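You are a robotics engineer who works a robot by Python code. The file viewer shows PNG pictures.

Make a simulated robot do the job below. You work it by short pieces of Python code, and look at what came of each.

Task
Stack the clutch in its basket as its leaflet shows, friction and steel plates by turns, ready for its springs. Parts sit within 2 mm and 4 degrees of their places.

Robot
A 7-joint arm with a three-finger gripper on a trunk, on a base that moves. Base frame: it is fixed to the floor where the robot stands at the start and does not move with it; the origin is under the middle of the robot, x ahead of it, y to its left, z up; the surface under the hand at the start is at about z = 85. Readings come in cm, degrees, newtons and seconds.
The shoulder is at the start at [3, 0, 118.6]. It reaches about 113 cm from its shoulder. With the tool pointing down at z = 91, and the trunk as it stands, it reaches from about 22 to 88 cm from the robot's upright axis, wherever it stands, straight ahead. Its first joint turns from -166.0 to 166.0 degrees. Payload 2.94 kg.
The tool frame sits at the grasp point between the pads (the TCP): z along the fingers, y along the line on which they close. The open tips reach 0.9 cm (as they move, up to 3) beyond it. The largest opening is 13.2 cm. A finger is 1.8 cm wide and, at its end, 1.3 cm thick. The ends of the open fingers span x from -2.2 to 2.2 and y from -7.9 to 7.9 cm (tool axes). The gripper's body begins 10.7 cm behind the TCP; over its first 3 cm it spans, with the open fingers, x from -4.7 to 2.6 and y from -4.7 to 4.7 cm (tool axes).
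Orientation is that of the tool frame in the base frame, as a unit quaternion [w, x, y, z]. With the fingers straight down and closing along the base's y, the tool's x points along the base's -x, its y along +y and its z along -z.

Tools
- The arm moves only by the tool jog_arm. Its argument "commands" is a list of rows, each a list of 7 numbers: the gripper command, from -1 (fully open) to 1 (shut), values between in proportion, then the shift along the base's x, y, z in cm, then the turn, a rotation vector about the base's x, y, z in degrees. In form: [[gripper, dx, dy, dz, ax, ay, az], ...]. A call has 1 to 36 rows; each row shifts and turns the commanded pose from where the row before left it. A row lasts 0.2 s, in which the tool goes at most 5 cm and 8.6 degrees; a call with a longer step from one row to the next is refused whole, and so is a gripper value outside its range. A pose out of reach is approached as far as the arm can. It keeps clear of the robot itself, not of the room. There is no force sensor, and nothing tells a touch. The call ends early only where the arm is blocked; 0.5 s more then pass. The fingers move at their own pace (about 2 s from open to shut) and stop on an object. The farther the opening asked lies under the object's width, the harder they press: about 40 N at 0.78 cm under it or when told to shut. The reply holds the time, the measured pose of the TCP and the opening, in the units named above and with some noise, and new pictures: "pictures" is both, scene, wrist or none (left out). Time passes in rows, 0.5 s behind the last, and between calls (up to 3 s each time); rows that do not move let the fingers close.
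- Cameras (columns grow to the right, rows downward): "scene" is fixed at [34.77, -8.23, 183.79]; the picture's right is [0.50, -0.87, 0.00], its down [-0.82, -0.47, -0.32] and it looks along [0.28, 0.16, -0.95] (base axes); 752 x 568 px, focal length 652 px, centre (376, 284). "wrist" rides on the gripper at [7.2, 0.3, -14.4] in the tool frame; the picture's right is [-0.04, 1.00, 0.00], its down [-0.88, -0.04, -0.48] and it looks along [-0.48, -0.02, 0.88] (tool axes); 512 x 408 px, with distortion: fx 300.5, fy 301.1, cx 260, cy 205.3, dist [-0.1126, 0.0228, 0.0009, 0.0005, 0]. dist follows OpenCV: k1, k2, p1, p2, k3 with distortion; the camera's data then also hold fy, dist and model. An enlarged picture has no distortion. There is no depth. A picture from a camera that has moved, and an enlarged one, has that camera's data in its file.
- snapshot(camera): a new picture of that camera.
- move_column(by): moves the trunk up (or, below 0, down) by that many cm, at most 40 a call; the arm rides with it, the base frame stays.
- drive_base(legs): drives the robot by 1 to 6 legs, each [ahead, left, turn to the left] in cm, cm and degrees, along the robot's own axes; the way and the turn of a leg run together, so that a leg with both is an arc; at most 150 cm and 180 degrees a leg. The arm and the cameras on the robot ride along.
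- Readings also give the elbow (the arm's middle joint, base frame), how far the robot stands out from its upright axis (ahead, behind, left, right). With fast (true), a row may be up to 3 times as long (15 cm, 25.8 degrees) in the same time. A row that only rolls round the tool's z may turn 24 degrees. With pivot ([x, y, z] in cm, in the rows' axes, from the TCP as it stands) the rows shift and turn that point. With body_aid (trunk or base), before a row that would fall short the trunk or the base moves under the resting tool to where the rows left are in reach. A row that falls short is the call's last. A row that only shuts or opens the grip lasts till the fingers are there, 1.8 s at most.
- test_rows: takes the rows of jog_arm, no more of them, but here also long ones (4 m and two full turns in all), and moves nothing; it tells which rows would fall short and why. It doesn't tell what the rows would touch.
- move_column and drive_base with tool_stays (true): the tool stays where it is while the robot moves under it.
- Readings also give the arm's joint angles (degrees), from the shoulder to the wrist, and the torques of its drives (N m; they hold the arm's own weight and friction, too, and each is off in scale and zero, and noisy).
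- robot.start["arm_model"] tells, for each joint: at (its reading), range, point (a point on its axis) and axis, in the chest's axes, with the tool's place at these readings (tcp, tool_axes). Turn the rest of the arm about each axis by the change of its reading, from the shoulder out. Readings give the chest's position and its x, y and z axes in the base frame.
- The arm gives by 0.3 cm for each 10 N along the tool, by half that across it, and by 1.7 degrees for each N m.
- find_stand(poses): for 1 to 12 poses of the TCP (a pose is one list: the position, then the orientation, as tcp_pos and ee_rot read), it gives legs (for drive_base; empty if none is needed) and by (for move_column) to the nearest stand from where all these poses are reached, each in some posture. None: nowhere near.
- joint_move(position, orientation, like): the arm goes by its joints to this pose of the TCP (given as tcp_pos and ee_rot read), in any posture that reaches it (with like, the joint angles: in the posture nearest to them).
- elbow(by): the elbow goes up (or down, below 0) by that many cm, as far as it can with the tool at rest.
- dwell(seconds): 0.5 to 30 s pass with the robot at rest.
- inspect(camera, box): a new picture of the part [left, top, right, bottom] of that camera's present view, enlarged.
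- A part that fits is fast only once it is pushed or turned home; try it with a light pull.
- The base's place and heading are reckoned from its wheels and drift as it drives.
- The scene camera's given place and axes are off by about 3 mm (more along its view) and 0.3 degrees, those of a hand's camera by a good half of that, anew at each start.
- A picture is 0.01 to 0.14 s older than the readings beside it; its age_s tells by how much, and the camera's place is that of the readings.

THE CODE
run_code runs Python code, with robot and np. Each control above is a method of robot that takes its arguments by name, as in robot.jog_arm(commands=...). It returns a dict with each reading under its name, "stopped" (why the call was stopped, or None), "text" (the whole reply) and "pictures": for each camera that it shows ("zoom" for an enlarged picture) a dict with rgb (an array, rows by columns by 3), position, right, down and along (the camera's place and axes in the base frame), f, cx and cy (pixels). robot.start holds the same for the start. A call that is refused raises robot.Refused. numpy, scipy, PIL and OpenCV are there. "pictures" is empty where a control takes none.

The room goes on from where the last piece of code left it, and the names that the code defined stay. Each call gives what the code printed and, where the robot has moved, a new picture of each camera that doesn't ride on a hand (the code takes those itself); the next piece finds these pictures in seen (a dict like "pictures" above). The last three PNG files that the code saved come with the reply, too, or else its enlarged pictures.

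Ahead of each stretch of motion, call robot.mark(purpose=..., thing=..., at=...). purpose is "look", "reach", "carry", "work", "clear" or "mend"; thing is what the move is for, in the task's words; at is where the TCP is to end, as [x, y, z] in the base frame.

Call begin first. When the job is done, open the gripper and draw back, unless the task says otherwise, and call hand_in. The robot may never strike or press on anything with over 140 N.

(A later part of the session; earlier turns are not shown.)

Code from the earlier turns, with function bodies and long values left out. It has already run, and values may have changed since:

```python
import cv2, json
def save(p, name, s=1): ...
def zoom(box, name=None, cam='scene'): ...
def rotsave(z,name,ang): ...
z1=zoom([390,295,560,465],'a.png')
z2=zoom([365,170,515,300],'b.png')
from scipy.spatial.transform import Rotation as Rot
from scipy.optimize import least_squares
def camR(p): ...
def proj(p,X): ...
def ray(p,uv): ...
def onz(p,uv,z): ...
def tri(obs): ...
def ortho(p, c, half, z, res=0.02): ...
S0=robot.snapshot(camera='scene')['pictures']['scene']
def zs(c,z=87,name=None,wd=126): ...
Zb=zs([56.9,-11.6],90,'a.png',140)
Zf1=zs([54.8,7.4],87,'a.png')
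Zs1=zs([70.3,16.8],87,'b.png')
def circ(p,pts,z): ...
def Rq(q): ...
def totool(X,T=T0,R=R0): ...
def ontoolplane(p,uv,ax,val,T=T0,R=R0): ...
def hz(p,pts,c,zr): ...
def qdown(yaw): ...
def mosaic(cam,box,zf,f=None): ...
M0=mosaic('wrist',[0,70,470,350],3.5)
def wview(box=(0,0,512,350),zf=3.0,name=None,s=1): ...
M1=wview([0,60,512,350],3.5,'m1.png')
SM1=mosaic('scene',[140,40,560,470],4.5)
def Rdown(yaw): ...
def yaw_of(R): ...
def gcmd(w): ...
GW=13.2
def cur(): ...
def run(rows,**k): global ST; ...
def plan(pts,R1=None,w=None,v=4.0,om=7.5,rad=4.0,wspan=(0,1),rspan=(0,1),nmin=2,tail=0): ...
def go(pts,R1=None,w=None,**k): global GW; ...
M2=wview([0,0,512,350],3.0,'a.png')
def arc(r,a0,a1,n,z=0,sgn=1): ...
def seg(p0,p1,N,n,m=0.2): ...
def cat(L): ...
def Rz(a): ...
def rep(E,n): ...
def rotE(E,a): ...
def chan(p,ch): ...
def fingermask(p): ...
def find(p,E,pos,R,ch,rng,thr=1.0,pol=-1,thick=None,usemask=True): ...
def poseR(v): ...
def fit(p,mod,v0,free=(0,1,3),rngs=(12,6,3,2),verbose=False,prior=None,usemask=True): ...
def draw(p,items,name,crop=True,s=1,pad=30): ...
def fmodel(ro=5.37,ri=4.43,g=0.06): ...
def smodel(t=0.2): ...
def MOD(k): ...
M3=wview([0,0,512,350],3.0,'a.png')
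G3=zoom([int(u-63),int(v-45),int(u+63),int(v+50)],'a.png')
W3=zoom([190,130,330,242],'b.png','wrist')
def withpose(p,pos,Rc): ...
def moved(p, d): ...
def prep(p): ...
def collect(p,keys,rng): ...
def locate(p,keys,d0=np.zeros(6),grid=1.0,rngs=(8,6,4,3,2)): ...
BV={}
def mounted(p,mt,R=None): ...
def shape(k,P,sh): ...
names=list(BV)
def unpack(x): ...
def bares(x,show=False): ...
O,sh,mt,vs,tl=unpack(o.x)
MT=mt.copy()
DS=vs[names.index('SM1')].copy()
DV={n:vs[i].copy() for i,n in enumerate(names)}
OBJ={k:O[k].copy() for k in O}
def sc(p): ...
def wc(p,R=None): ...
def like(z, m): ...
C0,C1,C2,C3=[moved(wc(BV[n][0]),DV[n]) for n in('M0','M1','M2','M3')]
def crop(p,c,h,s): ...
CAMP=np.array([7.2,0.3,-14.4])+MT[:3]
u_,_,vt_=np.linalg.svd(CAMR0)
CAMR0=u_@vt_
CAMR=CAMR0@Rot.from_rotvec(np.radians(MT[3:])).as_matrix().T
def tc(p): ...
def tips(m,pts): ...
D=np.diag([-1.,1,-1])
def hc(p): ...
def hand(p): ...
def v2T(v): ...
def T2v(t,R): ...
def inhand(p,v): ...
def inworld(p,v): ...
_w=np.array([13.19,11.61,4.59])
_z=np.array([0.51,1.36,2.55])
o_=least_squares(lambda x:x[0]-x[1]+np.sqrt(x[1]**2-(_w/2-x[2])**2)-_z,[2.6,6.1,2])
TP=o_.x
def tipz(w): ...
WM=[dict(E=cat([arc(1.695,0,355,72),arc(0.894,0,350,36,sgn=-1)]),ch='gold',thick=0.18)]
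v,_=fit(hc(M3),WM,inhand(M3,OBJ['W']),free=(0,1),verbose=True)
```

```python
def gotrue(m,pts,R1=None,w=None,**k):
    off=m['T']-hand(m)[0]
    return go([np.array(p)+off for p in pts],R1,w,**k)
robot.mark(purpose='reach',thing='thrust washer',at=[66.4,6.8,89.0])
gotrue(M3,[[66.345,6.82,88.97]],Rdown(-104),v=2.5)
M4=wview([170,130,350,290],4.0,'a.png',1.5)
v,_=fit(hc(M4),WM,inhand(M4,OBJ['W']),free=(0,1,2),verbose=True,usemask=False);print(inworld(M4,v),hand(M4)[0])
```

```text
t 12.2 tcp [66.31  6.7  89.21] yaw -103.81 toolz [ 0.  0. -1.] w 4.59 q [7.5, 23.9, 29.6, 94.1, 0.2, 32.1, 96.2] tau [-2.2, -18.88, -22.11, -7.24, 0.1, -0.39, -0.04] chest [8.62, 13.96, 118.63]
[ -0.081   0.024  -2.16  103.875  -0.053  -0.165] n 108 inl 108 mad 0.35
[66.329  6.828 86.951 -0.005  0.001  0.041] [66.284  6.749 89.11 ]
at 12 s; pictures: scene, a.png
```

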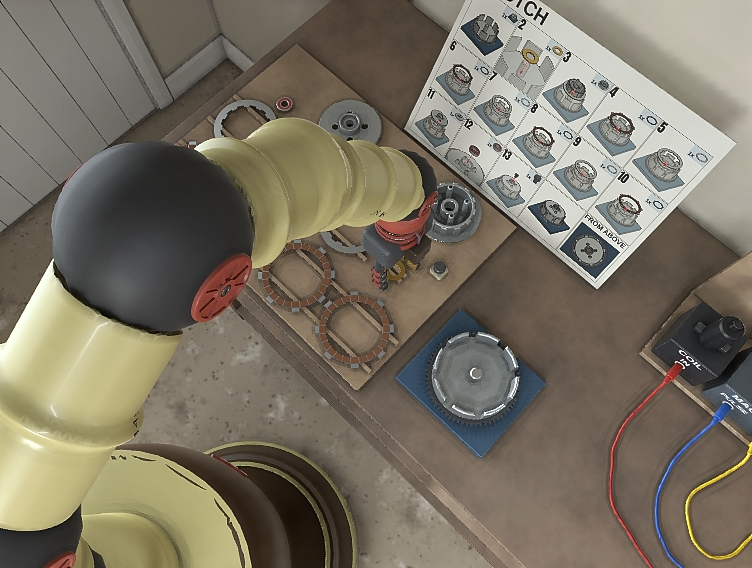

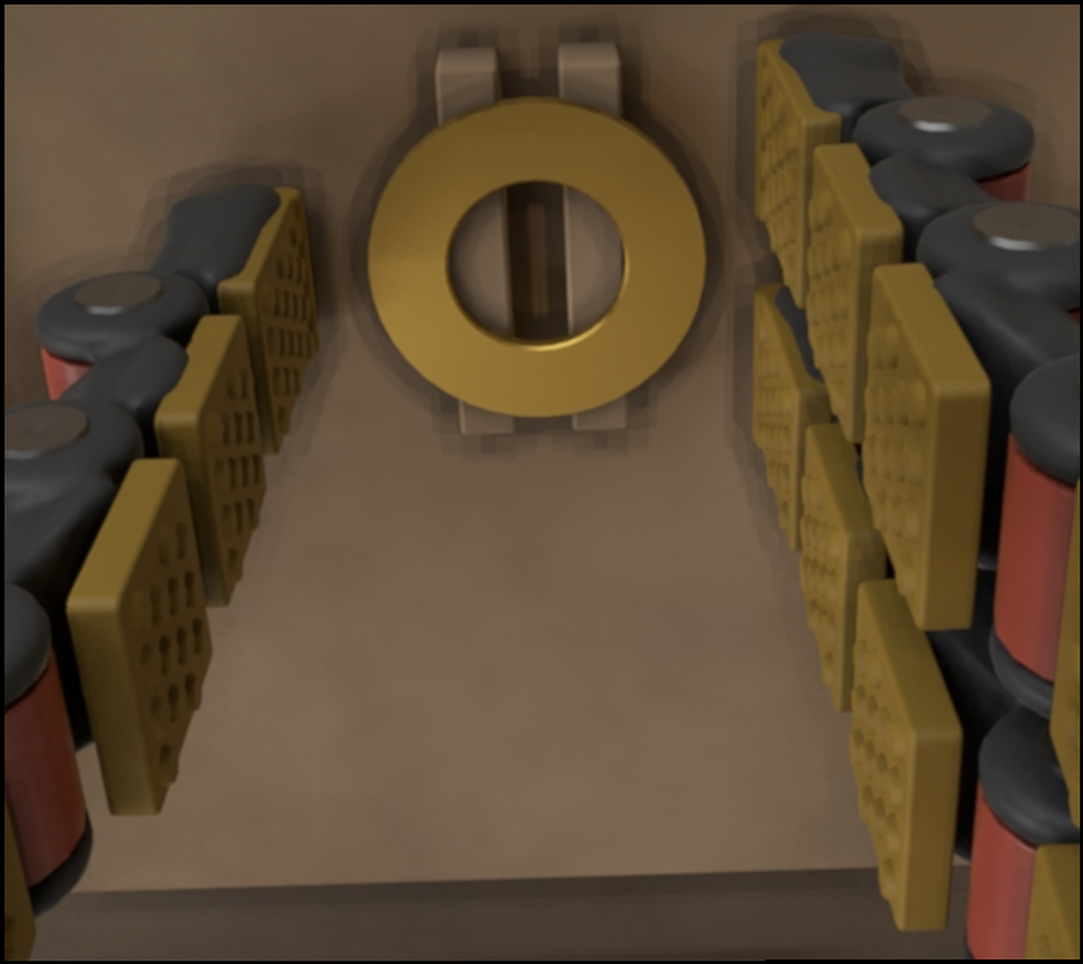

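```python
def grip(w,n=3,d=(0,0,0)):
    global GW
    GW=w
    return run([[gcmd(w),*d,0,0,0]]+[[gcmd(w),0,0,0,0,0,0]]*(n-1))
robot.mark(purpose='reach',thing='thrust washer',at=[66.35,6.78,89.1])
grip(2.95,4,(0.02,0.07,-0.12))
M5=wview([190,130,330,250],4.5,'a.png',1.5)
v,_=fit(hc(M5),WM,inhand(M5,OBJ['W']),free=(0,1,2),verbose=True,usemask=False);print(inworld(M5,v),hand(M5)[0])
```

```text
t 13.1 tcp [66.31  6.81 89.03] yaw -103.81 toolz [ 0.  0. -1.] w 3.26 q [7.4, 24.1, 29.7, 94.0, 0.1, 32.1, 96.4] tau [-1.27, -18.48, -22.31, -7.22, 0.08, -0.33, -0.05] chest [8.61, 13.96, 118.63]
[  0.052  -0.     -1.996 103.905   0.066   0.019] n 106 inl 93 mad 0.53
[66.284  6.752 86.938 -0.005  0.001  0.041] [66.3    6.803 88.934]
at 13 s; pictures: scene, a.png
```

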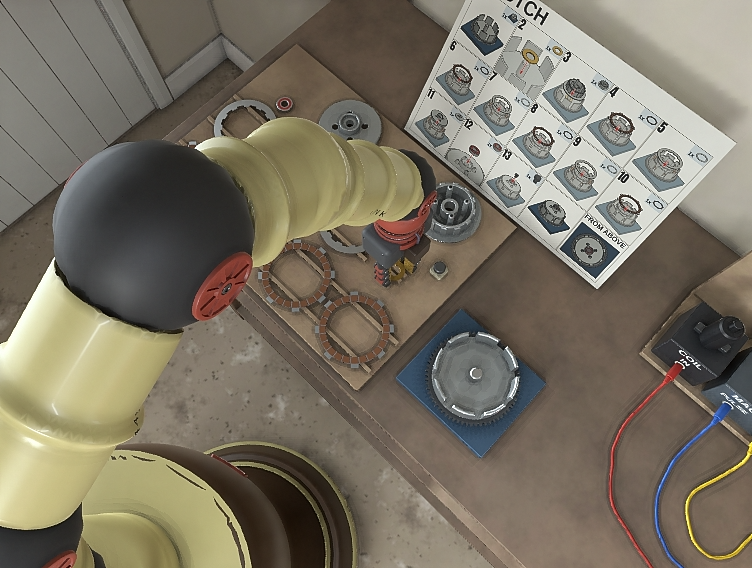

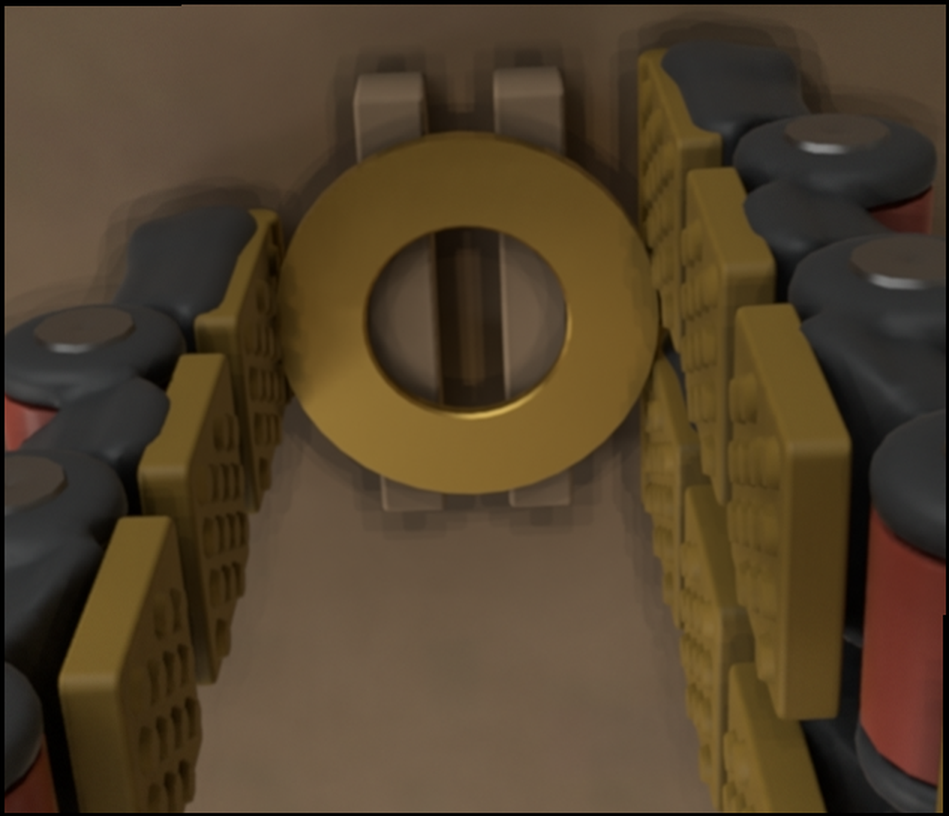

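```python
print('shaft top',tri([(sc(Zb),[395,258]),(C0,[236,367])]))
for zf in (87.8,88.0,88.2): print(zf,circ(sc(Zb),[[372,64],[599,262],[400,504],[157,265]],zf)[:2])
robot.mark(purpose='carry',thing='thrust washer',at=[57.1,-11.7,90.7])
go([[66.3,6.8,97.5],[57.1,-11.7,97.5],[57.1,-11.7,95.2]],Rdown(-81.5),rspan=(0.15,0.9))
M6=wview([100,50,420,340],3.5,'a.png')
v,_=fit(hc(M6),WM,[0.05,0,-2,0,0,0],free=(0,1,2),verbose=True,usemask=False);print(inworld(M6,v),hand(M6)[0]);HW=v
```

```text
shaft top (array([ 56.916, -11.715,  92.119]), [array([-0.7,  1.7]), array([0.4, 1. ])])
87.8 (array([ 57.25 , -11.754]), np.float64(6.120752223184418))
88.0 (array([ 57.203, -11.747]), np.float64(6.107975559776084))
88.2 (array([ 57.156, -11.74 ]), np.float64(6.095198896368659))
t 16.3 tcp [ 57.19 -11.72  95.22] yaw -81.89 toolz [-0.007  0.004 -1.   ] w 3.26 q [29.1, 15.8, 28.8, 99.2, -0.1, 36.4, 52.7] tau [-1.78, -16.75, -22.1, -7.92, 0.08, -0.23, -0.01] chest [8.53, 13.77, 118.57]
[ 0.087  0.004 -2.072  0.     0.     0.   ] n 108 inl 105 mad 0.47
[ 57.026 -11.839  92.938 -81.778   0.124   0.428] [ 57.025 -11.758  95.009]
at 16 s; pictures: scene, a.png
```

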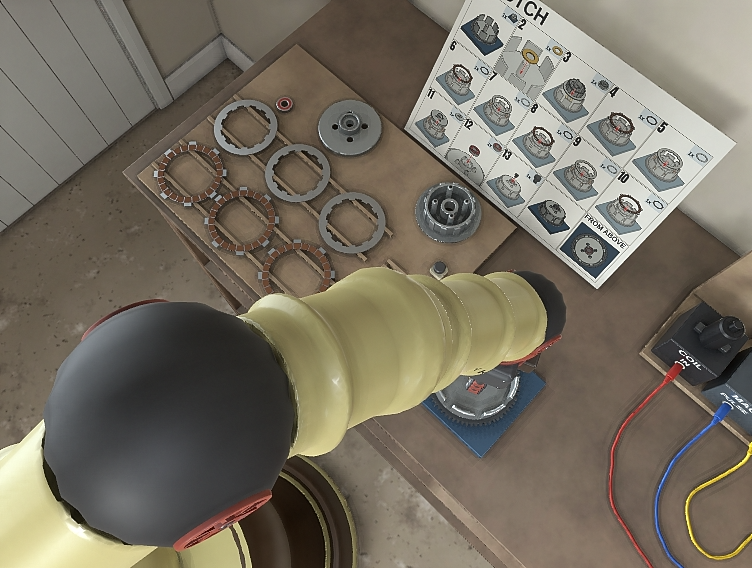

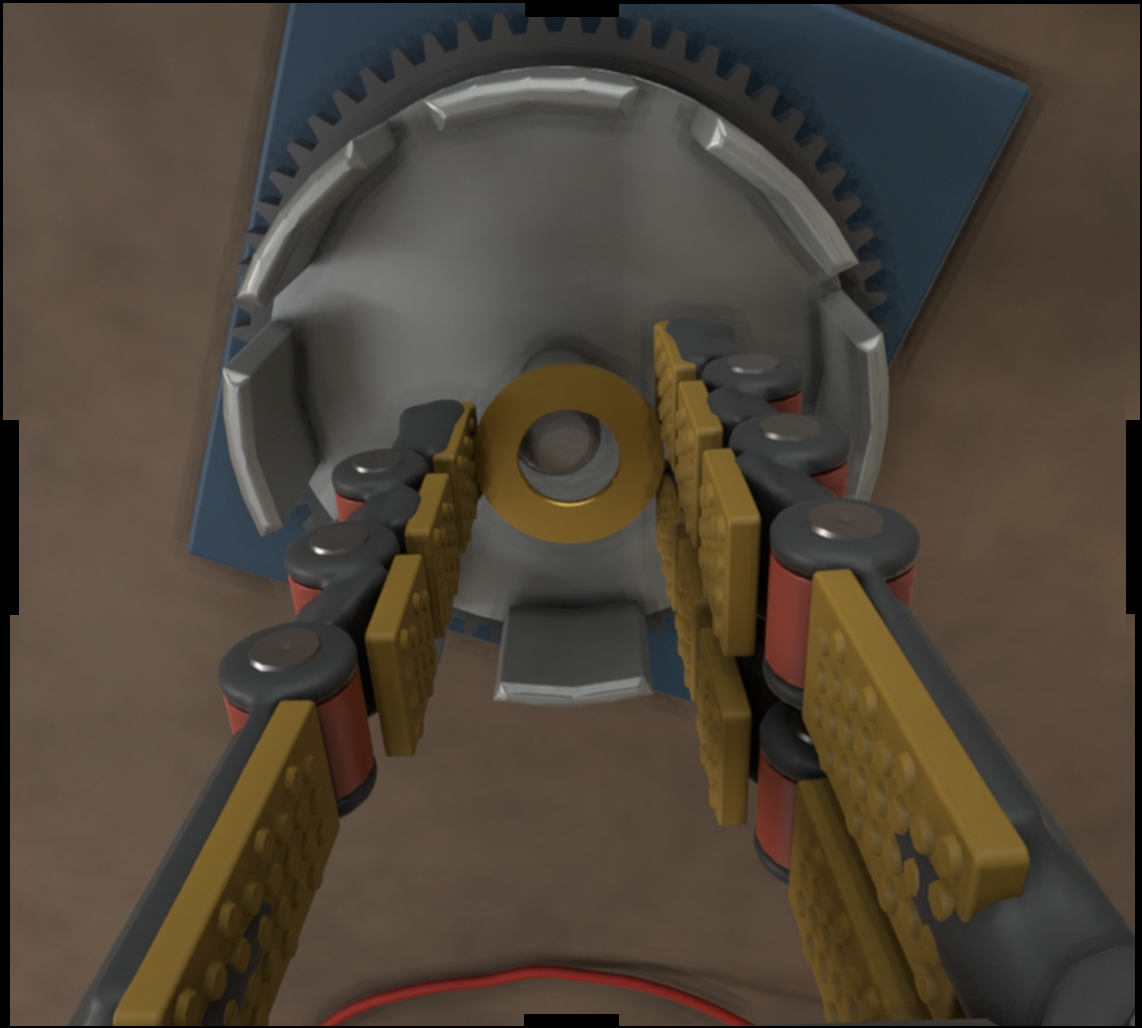

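```python
G6=zs([57.1,-11.7],90,'a.png',140)
C6=wc(M6)
pts6=[(441,112),(622,92),(716,135),(838,262),(868,343),(352,153),(252,290),(236,377),(268,523),(505,690),(640,685),(560,440)]
save(np.vstack([np.hstack([crop(M6,pts6[i*4+j],30 if i*4+j<11 else 60,6 if i*4+j<11 else 3) for j in range(4)]) for i in range(3)]),'b.png')
ptsb=[(349,45),(410,45),(514,80),(556,122),(612,228),(616,284),(541,430),(441,476),(381,481),(272,436),(225,398),(175,293),(175,234),(209,131),(250,92),(394,259)]
save(np.vstack([np.hstack([crop(dict(rgb=(Zb['rgb']*0.7).astype(np.uint8)),ptsb[i*4+j],20 if i*4+j<15 else 40,8 if i*4+j<15 else 4) for j in range(4)]) for i in range(4)]),'c.png')
```

```text
at 16 s; pictures: a.png, b.png, c.png
```

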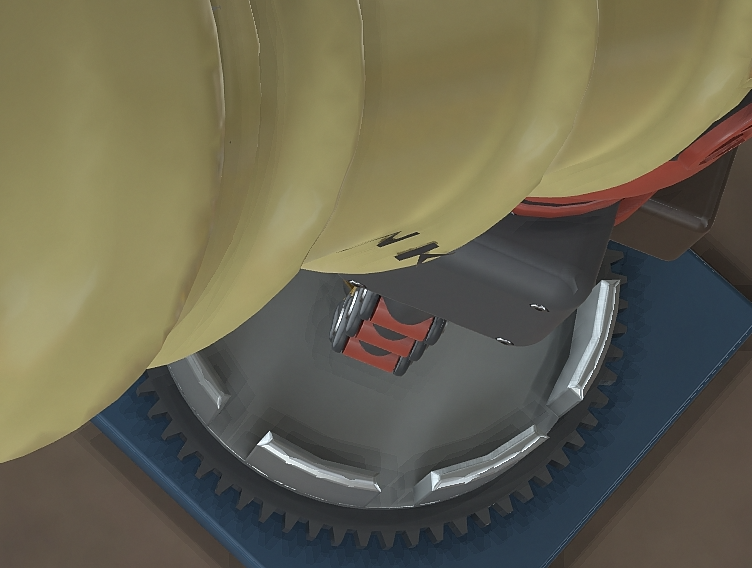

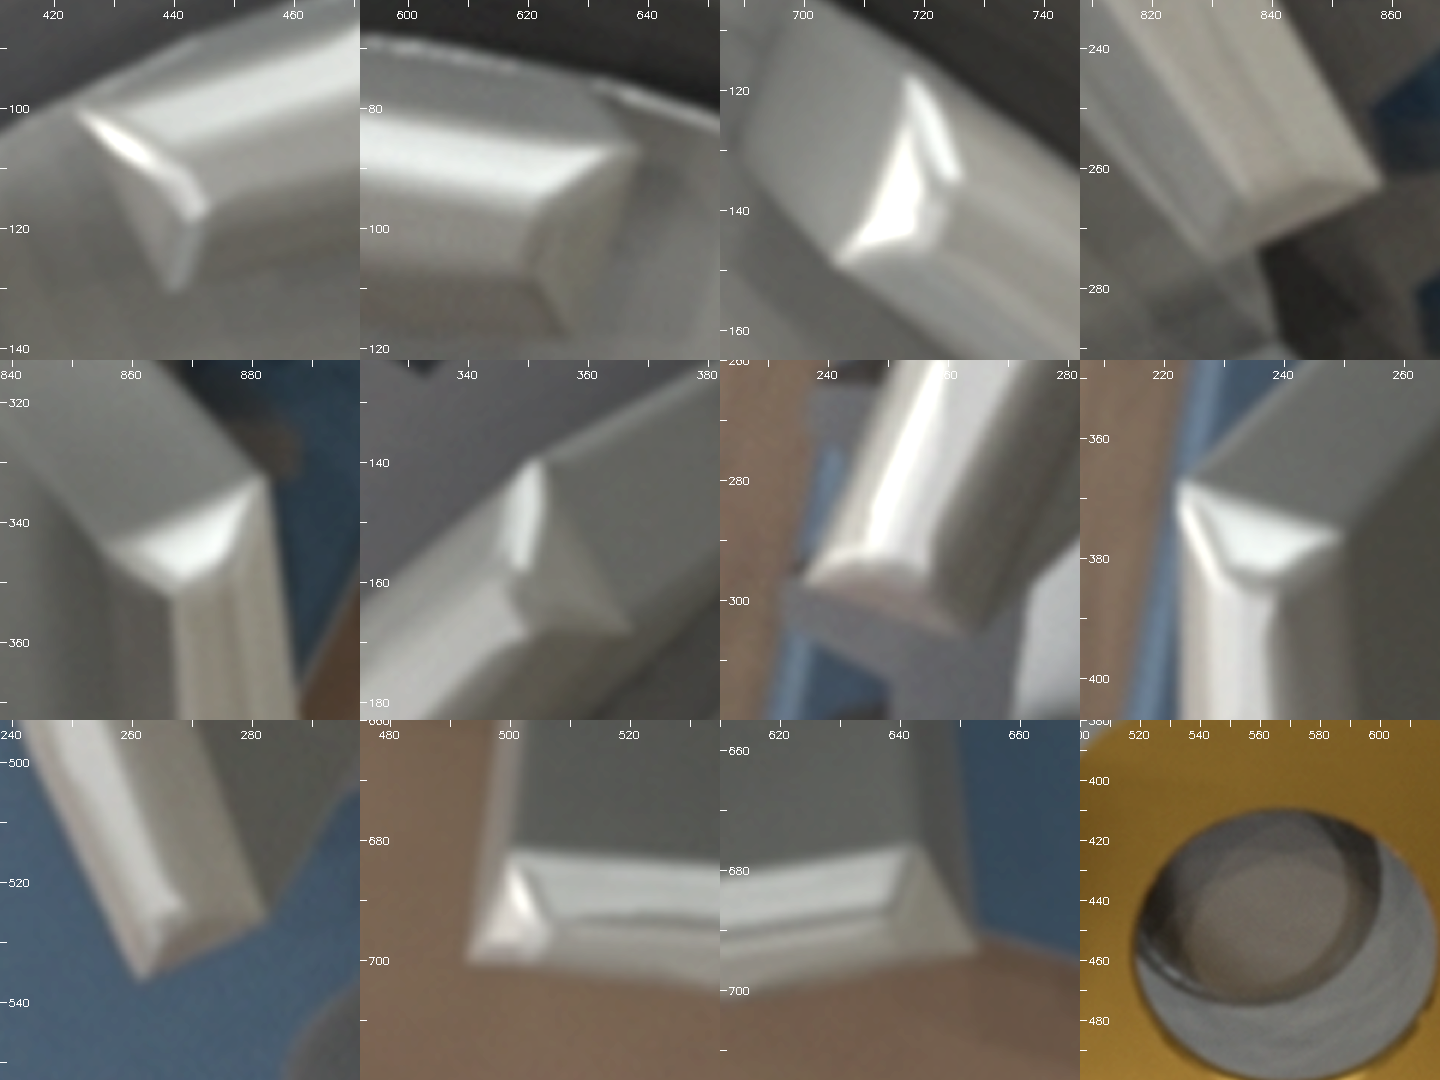

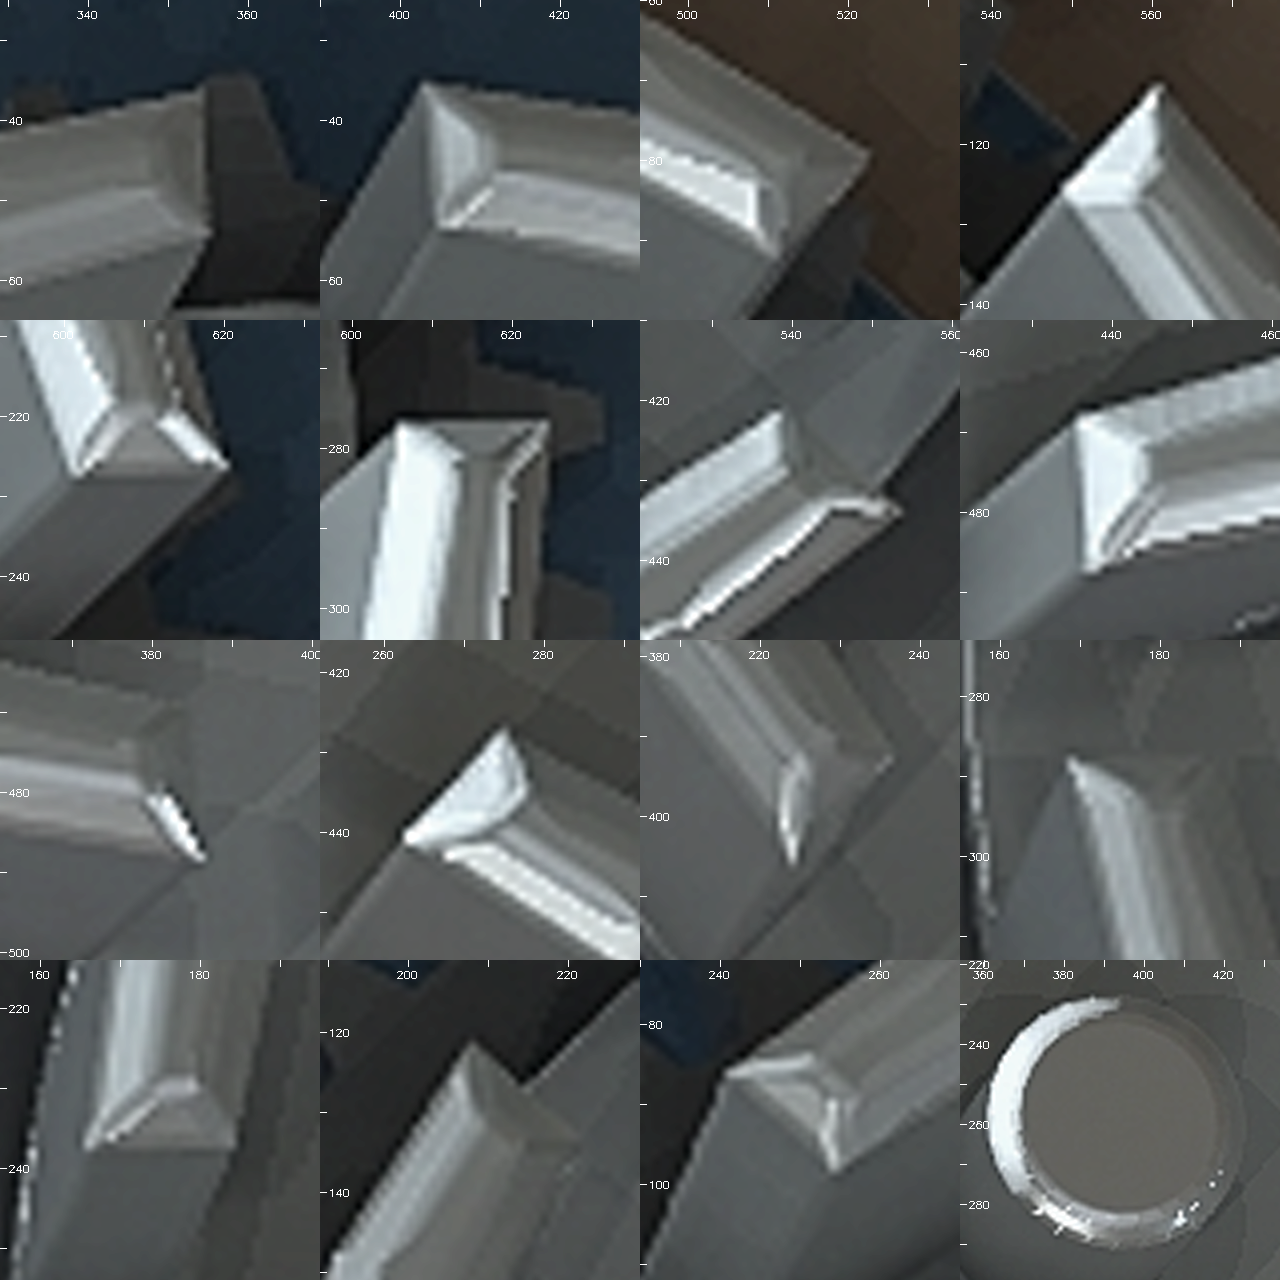

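```python
O6=[(423.5,100),(638.5,86.5),(717.5,116.5),(858.5,263),(882,331.5),(351.5,138.5),(235.5,297),(222,366.5),(262,536.5),(493,700.5),(653.5,693)]
I6=[(440.5,130.5),(627,117),(704.5,149),(829,275),(855,344.5),(368,168.5),(261,306),(250,376),(282.5,525.5),(499.5,681.5),(642,675.5)]
Ob=[(354.5,35.5),(403,35),(522.5,79),(561,112),(621,226.5),(624.5,276.5),(554,433.5),(436.5,488),(387,488.5),(262,441),(224,406.5),(168,287.5),(165.5,238),(208,121),(240.5,86.5)]
Ib=[(355.5,54),(405,54),(511,92),(548.5,126),(601,228),(605.5,276.5),(538,421),(435.5,467.5),(384,469),(275,426.5),(236.5,393),(187,287.5),(184.5,237.5),(221.5,134),(254,98.5)]
def corners(a,b): return np.array([Rz(45*k)@[a,s*b,0] for k in range(8) for s in(1,-1)])
def near(p,P,v,uv):
    q=proj(p,P@poseR(v).T+v[:3]);uv=np.array(uv,float);i=np.linalg.norm(q[None]-uv[:,None],axis=2).argmin(1);return (q[i]-uv).ravel()
def bres(x,show=False):
    v=np.r_[x[:4],0,0];c6=moved(C6,x[8:14]);cb=sc(Zb)
    e=[near(c6,corners(x[4],x[5]),v,O6),near(c6,corners(x[6],x[7]),v,I6),near(cb,corners(x[4],x[5]),v,np.array(Ob)+.5),near(cb,corners(x[6],x[7]),v,np.array(Ib)+.5)]
    if show: print([round(float(np.std(a)),2) for a in e])
    return np.concatenate([a/0.7 for a in e]+[x[8:14]/np.r_[.1,.1,.1,.15,.15,.15]])
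o=least_squares(bres,np.r_[57.0,-11.7,91.9,-14,6.05,.66,5.55,.66,np.zeros(6)]);bres(o.x,True);print(o.x)
BK=np.r_[o.x[:4],0,0];BSH=o.x[4:8].copy();C6b=moved(C6,o.x[8:14])
# floor and shaft, concentric with the basket
def conc(p,pts,c):
    o=least_squares(lambda x:np.linalg.norm(onz(p,np.array(pts,float),x[0])[:,:2]-c,axis=1)-x[1],[90,2]);return o.x,np.round(o.fun,3)
print('floor',conc(sc(Zb),[[372,64],[599,262],[400,504],[157,265]],BK[:2]))
print('floor w',conc(C6b,[[540,66],[440,91],[650,81],[690,99],[480,617],[660,612]],BK[:2]))
print('shaft top',conc(sc(Zb),[[369.5,258],[418.5,258],[394,234.5],[394,283]],BK[:2]))
print('shaft top w',conc(C6b,[[533,452],[589,440],[565,421],[555,470]],BK[:2]))
print('shaft side',conc(sc(Zb),[[361,260],[425,260],[393,228],[393,292]],BK[:2]))
print('shaft foot',onz(sc(Zb),[378,309],88.2), onz(C6b,[560,346],88.2))
```

```text
[0.41, 0.91, 0.41, 0.49]
[ 56.931 -11.703  92.297 -13.524   6.013   0.655   5.515   0.665   0.145   0.082   0.047  -0.009  -0.092   0.04 ]
floor (array([89.165,  6.033]), array([-0.008,  0.008, -0.002,  0.001]))
floor w (array([89.252,  6.043]), array([ 0.014, -0.018,  0.012, -0.01 , -0.012,  0.014]))
shaft top (array([92.134,  0.647]), array([ 0.006, -0.006,  0.004, -0.005]))
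shaft top w (array([92.479,  0.515]), array([-0.085,  0.116, -0.044,  0.014]))
shaft side (array([91.956,  0.851]), array([ 0.003, -0.012,  0.01 , -0.002]))
shaft foot [ 56.424 -12.093  88.2  ] [ 56.906 -11.166  88.2  ]
at 16 s; pictures: none, as the robot has not moved
```

```python
H6=hc(M6)
def ptfit(p,sets,v0,tw=3):
    v0=np.array(v0,float)
    o=least_squares(lambda v:np.concatenate([near(p,P,v,uv)/0.7 for P,uv in sets]+[(v[4:]-v0[4:])*tw]),v0);return o.x,np.std(o.fun)
vb,e=ptfit(H6,[(corners(*BSH[:2]),O6),(corners(*BSH[2:]),I6)],inhand(M6,BK));print('basket in hand',vb,e,'world',inworld(M6,vb),'expected',inhand(M6,BK))
print('washer in hand',HW)
# blue plate corners
for z in (87,87.5,88):
    P=onz(sc(z1),[[113,277],[329,46],[613,296],[397,544]],z);print(z,(P-BK[:3])@Rz(BK[3]), (onz(C6b,[[1030,90],[190,549]],z)-BK[:3])@Rz(BK[3]))
```

```text
basket in hand [-0.006 -0.252 -2.762 68.216  0.338 -0.142] 1.0351711269152284 world [ 56.754 -11.782  92.249 -13.562   0.032   0.073] expected [-0.059 -0.066 -2.714 68.254  0.406 -0.184]
washer in hand [ 0.087  0.004 -2.072  0.     0.     0.   ]
87 [[-7.517  8.309 -5.297]
 [ 7.214  8.418 -5.297]
 [ 7.202 -8.378 -5.297]
 [-7.536 -8.4   -5.297]] [[ 7.241  8.383 -5.297]
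 [-7.229 -7.957 -5.297]]
87.5 [[-7.593  8.256 -4.797]
 [ 7.062  8.365 -4.797]
 [ 7.049 -8.345 -4.797]
 [-7.612 -8.367 -4.797]] [[ 7.04   8.344 -4.797]
 [-7.11  -7.633 -4.797]]
88 [[-7.669  8.202 -4.297]
 [ 6.909  8.311 -4.297]
 [ 6.897 -8.312 -4.297]
 [-7.688 -8.334 -4.297]] [[ 6.838  8.306 -4.297]
 [-6.991 -7.309 -4.297]]
at 16 s; pictures: none, as the robot has not moved
```

```python
def step(d,rv=(0,0,0),n=1,w=None,tail=0):
    global GW
    if w is not None: GW=w
    return run([[gcmd(GW),*(np.array(d)/n),*(np.array(rv)/n)]]*n+[[gcmd(GW),0,0,0,0,0,0]]*tail)
robot.mark(purpose='carry',thing='thrust washer',at=[56.9,-11.66,92.1])
step([-0.272,0.057,-0.4],n=2)
def blue(z=-5.75,a=7.45,b=8.45):
    return cat([seg([a,-b,z],[a,b,z],[1,0,0],40,.04),seg([-a,-b,z],[-a,b,z],[-1,0,0],40,.04),seg([-a,b,z],[a,b,z],[0,1,0],40,.04),seg([-a,-b,z],[a,-b,z],[0,-1,0],40,.04)])
def bmodel():
    ao=np.degrees(np.arctan2(.66,6.014));ri=5.555;im=Rz(22.5)@[ri,0,0]
    top=rep(cat([arc(6.05,ao+2,45-ao-2,10),seg([5.515,.66,0],[6.014,.66,0],[0,-1,0],3,.25),seg([5.515,-.66,0],[6.014,-.66,0],[0,1,0],3,.25)]),8)
    return [dict(E=top,ch='lum',pol=0,thr=1.5)]
BM=bmodel()
M7=wview([100,50,420,340],3.5)
H7=hc(M7)
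v0=inhand(M7,inworld(M6,vb))
vb7,E=fit(H7,BM,v0,free=(0,1,2,3),rngs=(5,3,2,2),verbose=True);print(v0,inworld(M7,vb7))
vw,_=fit(H7,WM,HW,free=(0,1,2),verbose=True,usemask=False)
print(fit(H6,BM,vb,free=(0,1,2,3),rngs=(3,2,2),verbose=True)[0])
draw(H7,[(E[0],vb7,(0,255,0)),(WM[0]['E'][0],vw,(0,0,255)),(arc(0.85,0,350,36,z=-.35)[0],vb7,(255,0,0)),(arc(0.65,0,350,36,z=-.15)[0],vb7,(255,0,0))],'a.png',s=1.6)
```

```text
t 16.9 tcp [ 56.84 -11.63  94.77] yaw -81.89 toolz [-0.007  0.004 -1.   ] w 3.26 q [29.2, 15.7, 29.1, 99.6, -0.1, 35.7, 52.5] tau [-1.29, -16.67, -21.72, -7.78, 0.12, -0.38, -0.05] chest [8.53, 13.76, 118.56]
[ 0.198 -0.052 -2.547 67.851  0.347 -0.214] n 63 inl 50 mad 0.54
[ 0.132 -0.144 -2.482 68.166  0.347 -0.214] [ 56.854 -11.834  92.183 -13.877   0.032   0.073]
[ 0.091 -0.    -2.077  0.     0.     0.   ] n 107 inl 100 mad 0.45
[ 0.022 -0.245 -2.789 68.21   0.338 -0.142] n 83 inl 70 mad 0.63
[ 0.022 -0.245 -2.789 68.21   0.338 -0.142]
at 17 s; pictures: scene, a.png
```

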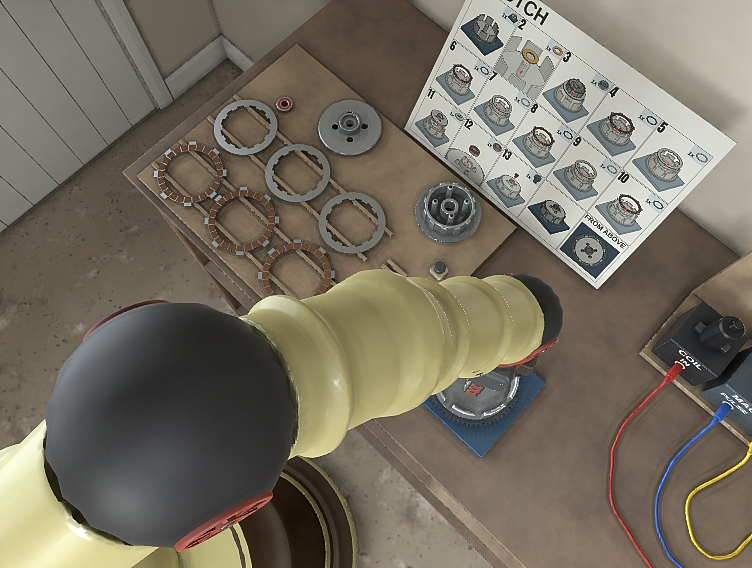

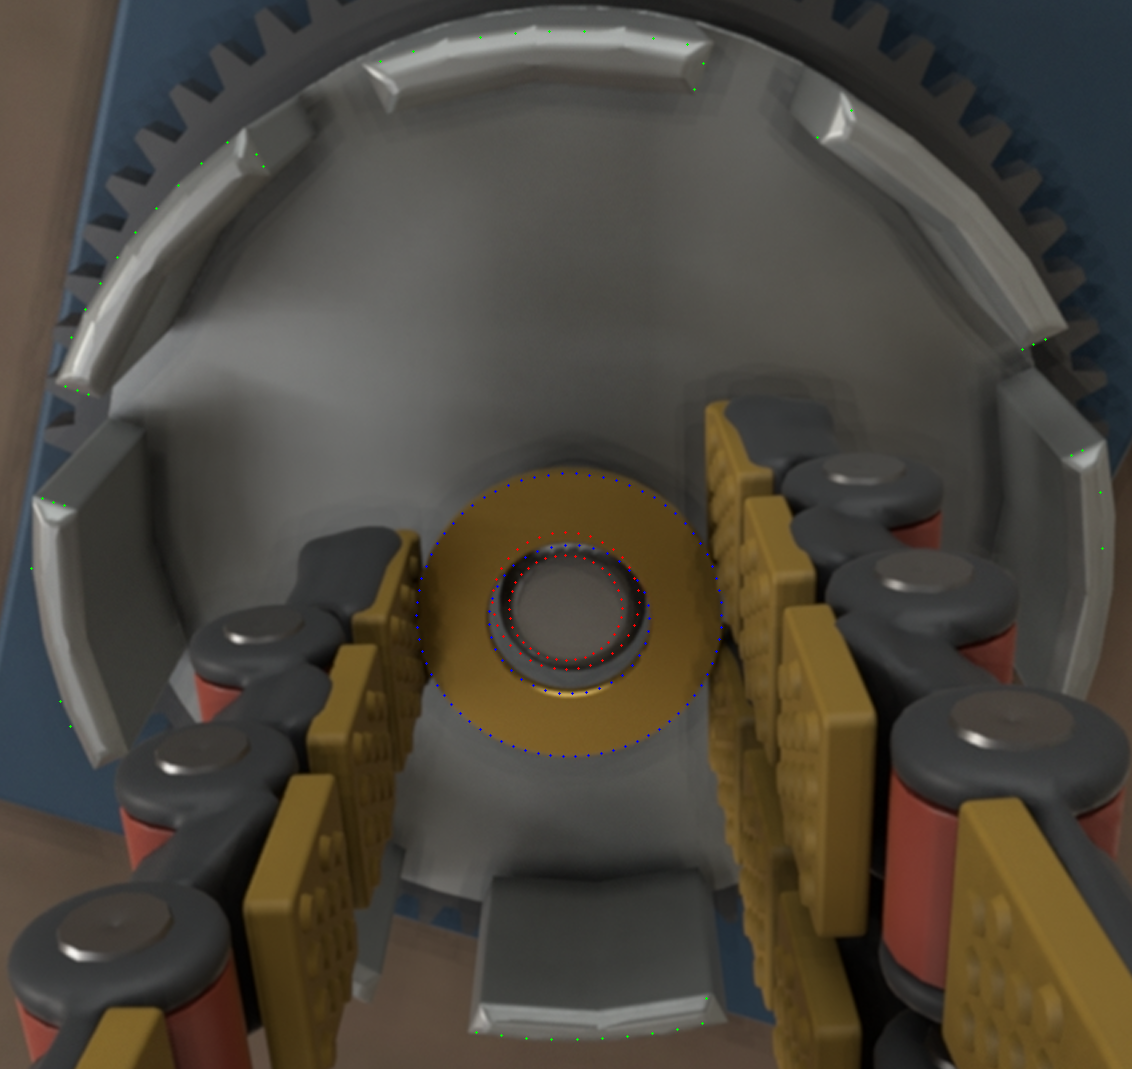

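```python
def inframe(p,v):
    """the picture's camera in the frame of the object v"""
    t,R=v2T(v);return withpose(p,R.T@(np.asarray(p['position'])-t),camR(p)@R)
B6=inframe(H6,vb);BS=inframe(sc(SM1),BK)
def polar(p,z,r0,r1,ch='blue'):
    a=np.radians(np.arange(0,360,0.2));r=np.linspace(r0,r1,100)
    X=np.stack([r[:,None]*np.cos(a),r[:,None]*np.sin(a),z+0*r[:,None]*a],-1);uv=proj(p,X).astype(np.float32)
    return cv2.remap(p['rgb'],uv[...,0],uv[...,1],cv2.INTER_LINEAR)
save(np.clip(np.vstack([polar(BS,-3.8,5.8,7.8)]+[polar(B6,z,5.8,7.8) for z in(-3.4,-3.6,-3.8,-4.0,-4.2)])*1.7,0,255).astype(np.uint8),'a.png')
save(np.hstack([ortho(BS,[0,0],10,-5.8,0.025),ortho(B6,[0,0],10,-5.8,0.025)]),'b.png')
```

```text
at 17 s; pictures: a.png, b.png
```

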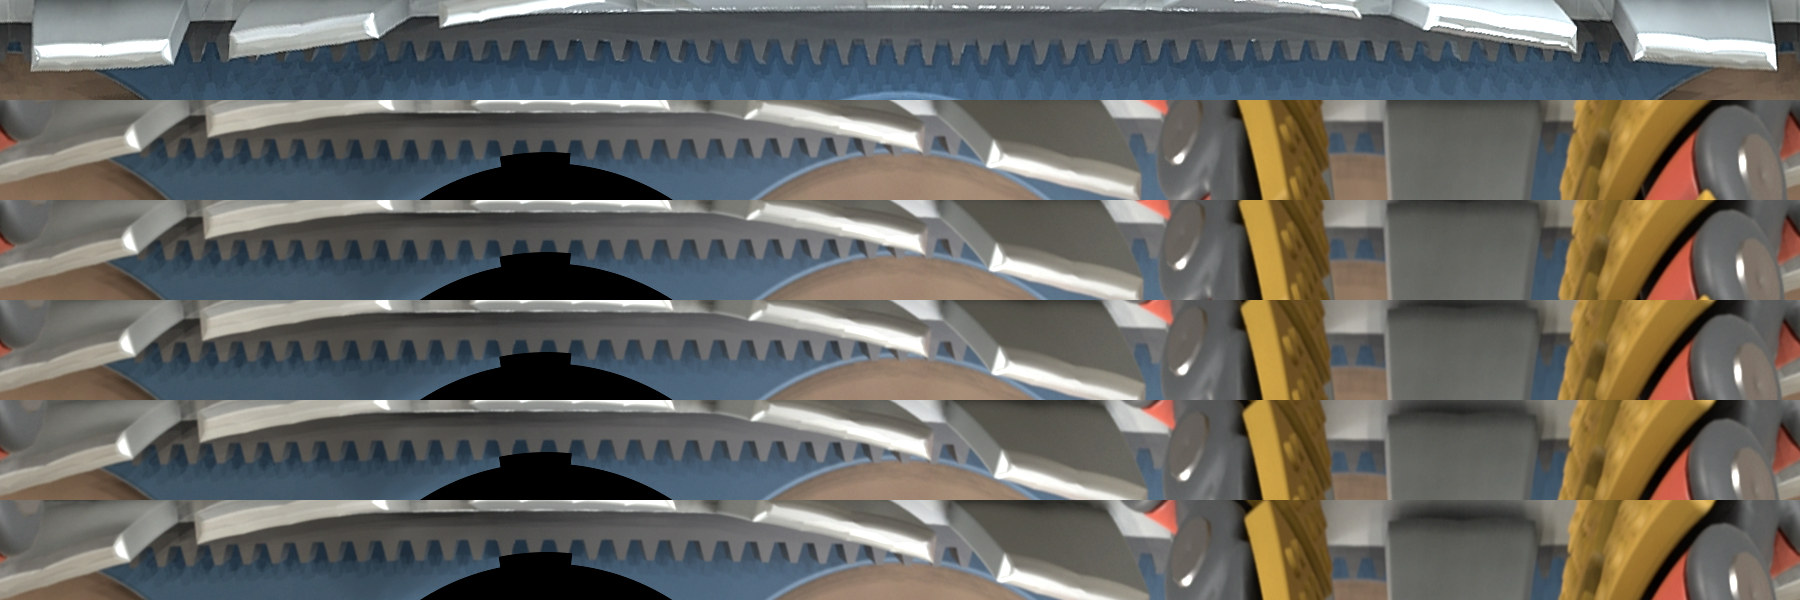

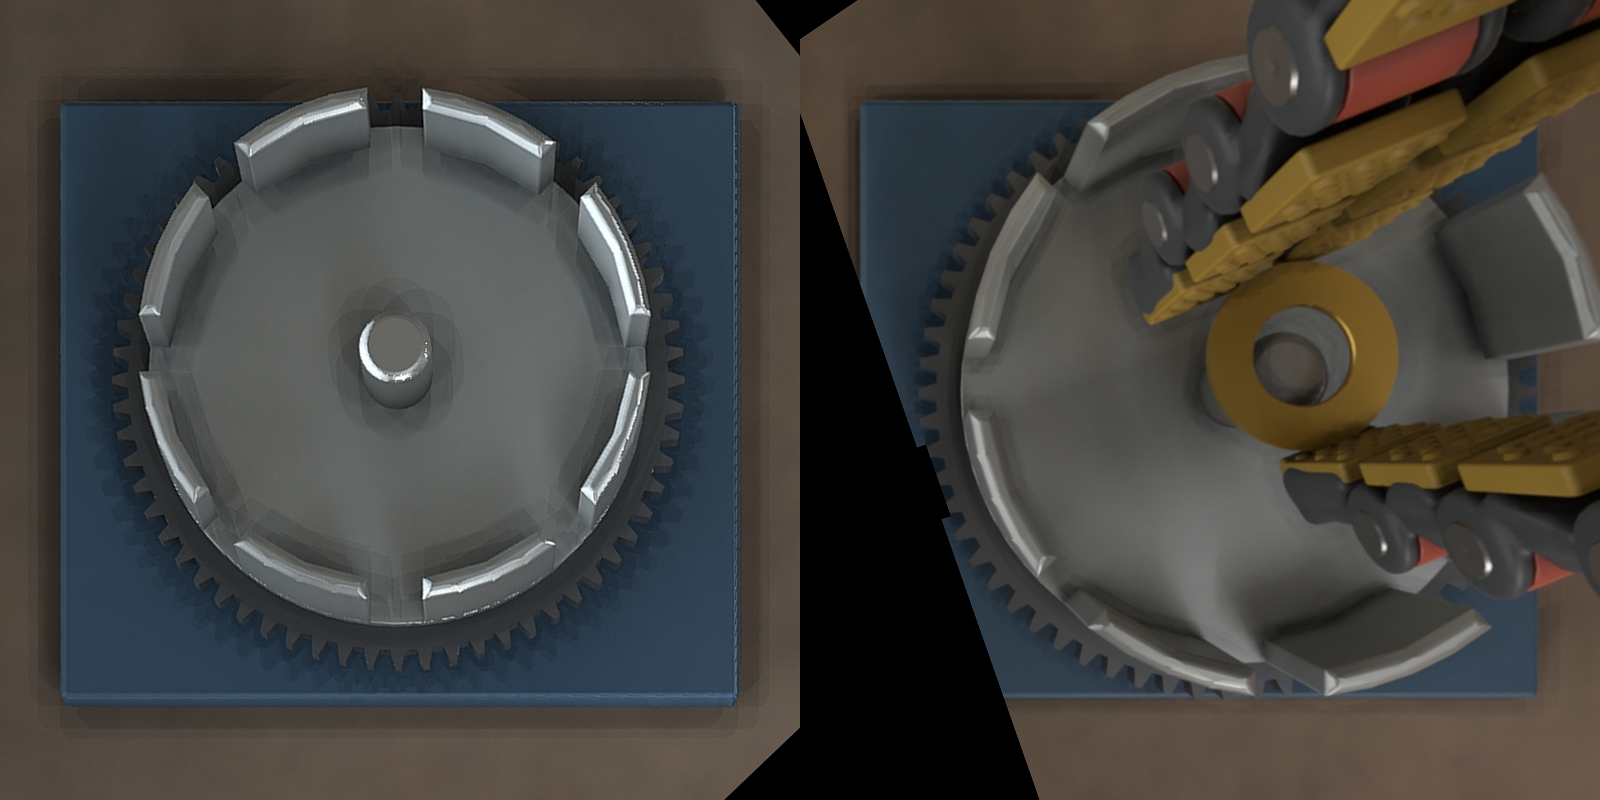

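```python
def gear(z=-3.7,rr=6.6,rt=7.0,hr=0.22,ht=0.1,ph=0):
    e=cat([seg([rt,-ht,z],[rt,ht,z],[1,0,0],1,.5),seg([rr,hr,z],[rt,ht,z],[.28,.96,0],1,.5),seg([rr,-hr,z],[rt,-ht,z],[.28,-.96,0],1,.5),arc(rr,2.8125,2.8125,1,z)])
    return rotE(rep(e,64),ph)
def fitshape(fn,x0,views,ch,pol,thr,rngs=(6,4,3,2),thick=-1):
    x=np.array(x0,float)
    for rng in rngs:
        E=fn(*x);ob=[]
        for p in views:
            P,uv,n=find(p,E,np.zeros(3),np.eye(3),ch,rng,thr,pol,thick)
            idx=np.linalg.norm(P[:,None]-E[0][None],axis=2).argmin(1);ob.append((p,idx,uv,n))
        o=least_squares(lambda x:np.concatenate([((proj(p,fn(*x)[0][i])-uv)*n).sum(1) for p,i,uv,n in ob]),x,loss='cauchy',f_scale=max(.5,rng/4));x=o.x
    print(x,[len(a[1]) for a in ob],'mad %.2f'%np.median(np.abs(o.fun)));return x
GP=fitshape(gear,[-3.7,6.6,7.0,.22,.1,0],[BS,B6],'blue',1,0.8)
BP=fitshape(blue,[-5.8,7.45,8.45],[BS,B6],'blue',-1,1.0)
FP=fitshape(lambda z,r:arc(r,0,358,180,z),[-3.1,6.05],[BS,B6],'lum',-1,3,thick=None,rngs=(3,2,2))
BM0=[dict(E=gear(*GP),ch='blue',pol=1,thr=0.8,thick=-1),dict(E=blue(*BP),ch='blue',pol=-1,thr=1.0)]
BM1=BM0+[dict(E=arc(FP[1],0,358,180,FP[0]),ch='lum',pol=-1,thr=3)]+BM
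def basket(m,v0=None,verbose=True,name=None):
    H=hc(m);v0=inhand(m,BK) if v0 is None else v0
    v,E=fit(H,BM0[1:],v0,free=(0,1,3),rngs=(20,12,6))
    v,E=fit(H,BM0,v,free=(0,1,2,3),rngs=(5,3),prior=np.r_[0,0,3,0,0,0])
    v,E=fit(H,BM1,v,free=(0,1,2,3,4,5),rngs=(3,2,2),verbose=verbose,prior=np.r_[0,0,0,0,8,8])
    if name: draw(H,[(E[0],v,(0,255,0))],name)
    return v
for m in (M6,M7): v=basket(m,name='a.png');print('  world',inworld(m,v))
print(vb,vw)
```

```text
[  -3.624   25.242   26.598  -16.652 -465.386  -75.604] [7, 0] mad 0.05
[-5.84   7.464  8.489] [119, 64] mad 0.12
[-3.242  6.06 ] [117, 54] mad 0.40
[ 0.018 -0.245 -2.773 68.193  0.335  0.137] n 200 inl 176 mad 0.33
  world [ 56.765 -11.804  92.238 -13.586   0.308   0.117]
[ 0.144  0.035 -2.391 68.193  0.293  0.109] n 202 inl 177 mad 0.33
  world [ 56.933 -11.769  92.338 -13.536   0.343   0.173]
[-0.006 -0.252 -2.762 68.216  0.338 -0.142] [ 0.091 -0.    -2.077  0.     0.     0.   ]
at 17 s; pictures: a.png
```

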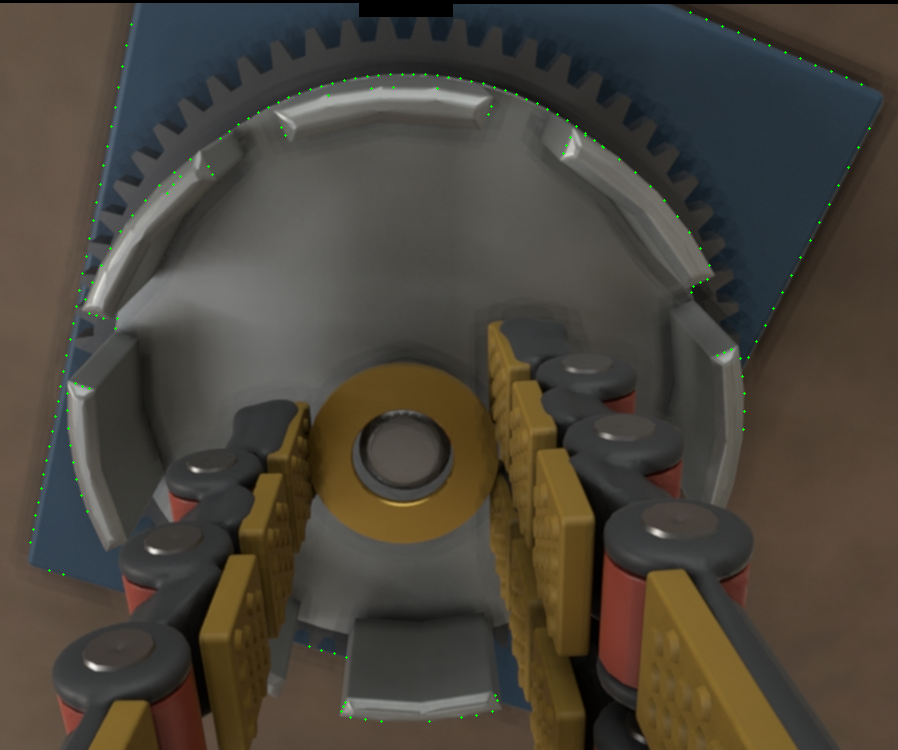

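```python
BM0=[BM0[1]];BM1=BM0+[dict(E=arc(FP[1],0,358,180,FP[0]),ch='lum',pol=-1,thr=3)]+BM
def basket(m,v0=None,verbose=True,name=None):
    H=hc(m);v0=inhand(m,BK) if v0 is None else v0
    v,E=fit(H,BM0,v0,free=(0,1,3),rngs=(20,12,6))
    v,E=fit(H,BM0,v,free=(0,1,2,3),rngs=(5,3),prior=np.r_[0,0,3,0,0,0])
    v,E=fit(H,BM1,v,free=(0,1,2,3,4,5),rngs=(3,2,2),verbose=verbose,prior=np.r_[0,0,0,0,8,8])
    if name: draw(H,[(E[0],v,(0,255,0))],name)
    return v
g=gcmd(GW)
run([[g,0.04,-0.04,-0.3,0,0,0],[g,0,0,-0.5,0,0,0],[g,0,0,-0.8,0,0,0],[g,0,0,-0.8,0,0,0],[g,0,0,-0.45,0,0,0]])
M8=wview([80,40,440,340],3.0)
v=basket(M8,name='a.png');print(inworld(M8,v))
vw,_=fit(hc(M8),WM,HW,free=(0,1,2),verbose=True,usemask=False)
```

```text
t 18.2 tcp [ 56.79 -11.6   92.22] yaw -81.72 toolz [ 0.003  0.    -1.   ] w 3.26 q [29.4, 17.6, 30.6, 99.2, 0.4, 32.3, 52.0] tau [-0.91, -14.23, -19.18, -6.9, -0.02, -0.53, -0.02] chest [8.58, 13.82, 118.56]
[ 0.126  0.032  0.23  68.177 -0.295  0.278] n 203 inl 180 mad 0.26
[ 56.881 -11.717  92.408 -13.489   0.273   0.073]
[ 0.108 -0.001 -2.117  0.     0.     0.   ] n 91 inl 84 mad 0.61
at 18 s; pictures: scene, a.png
```

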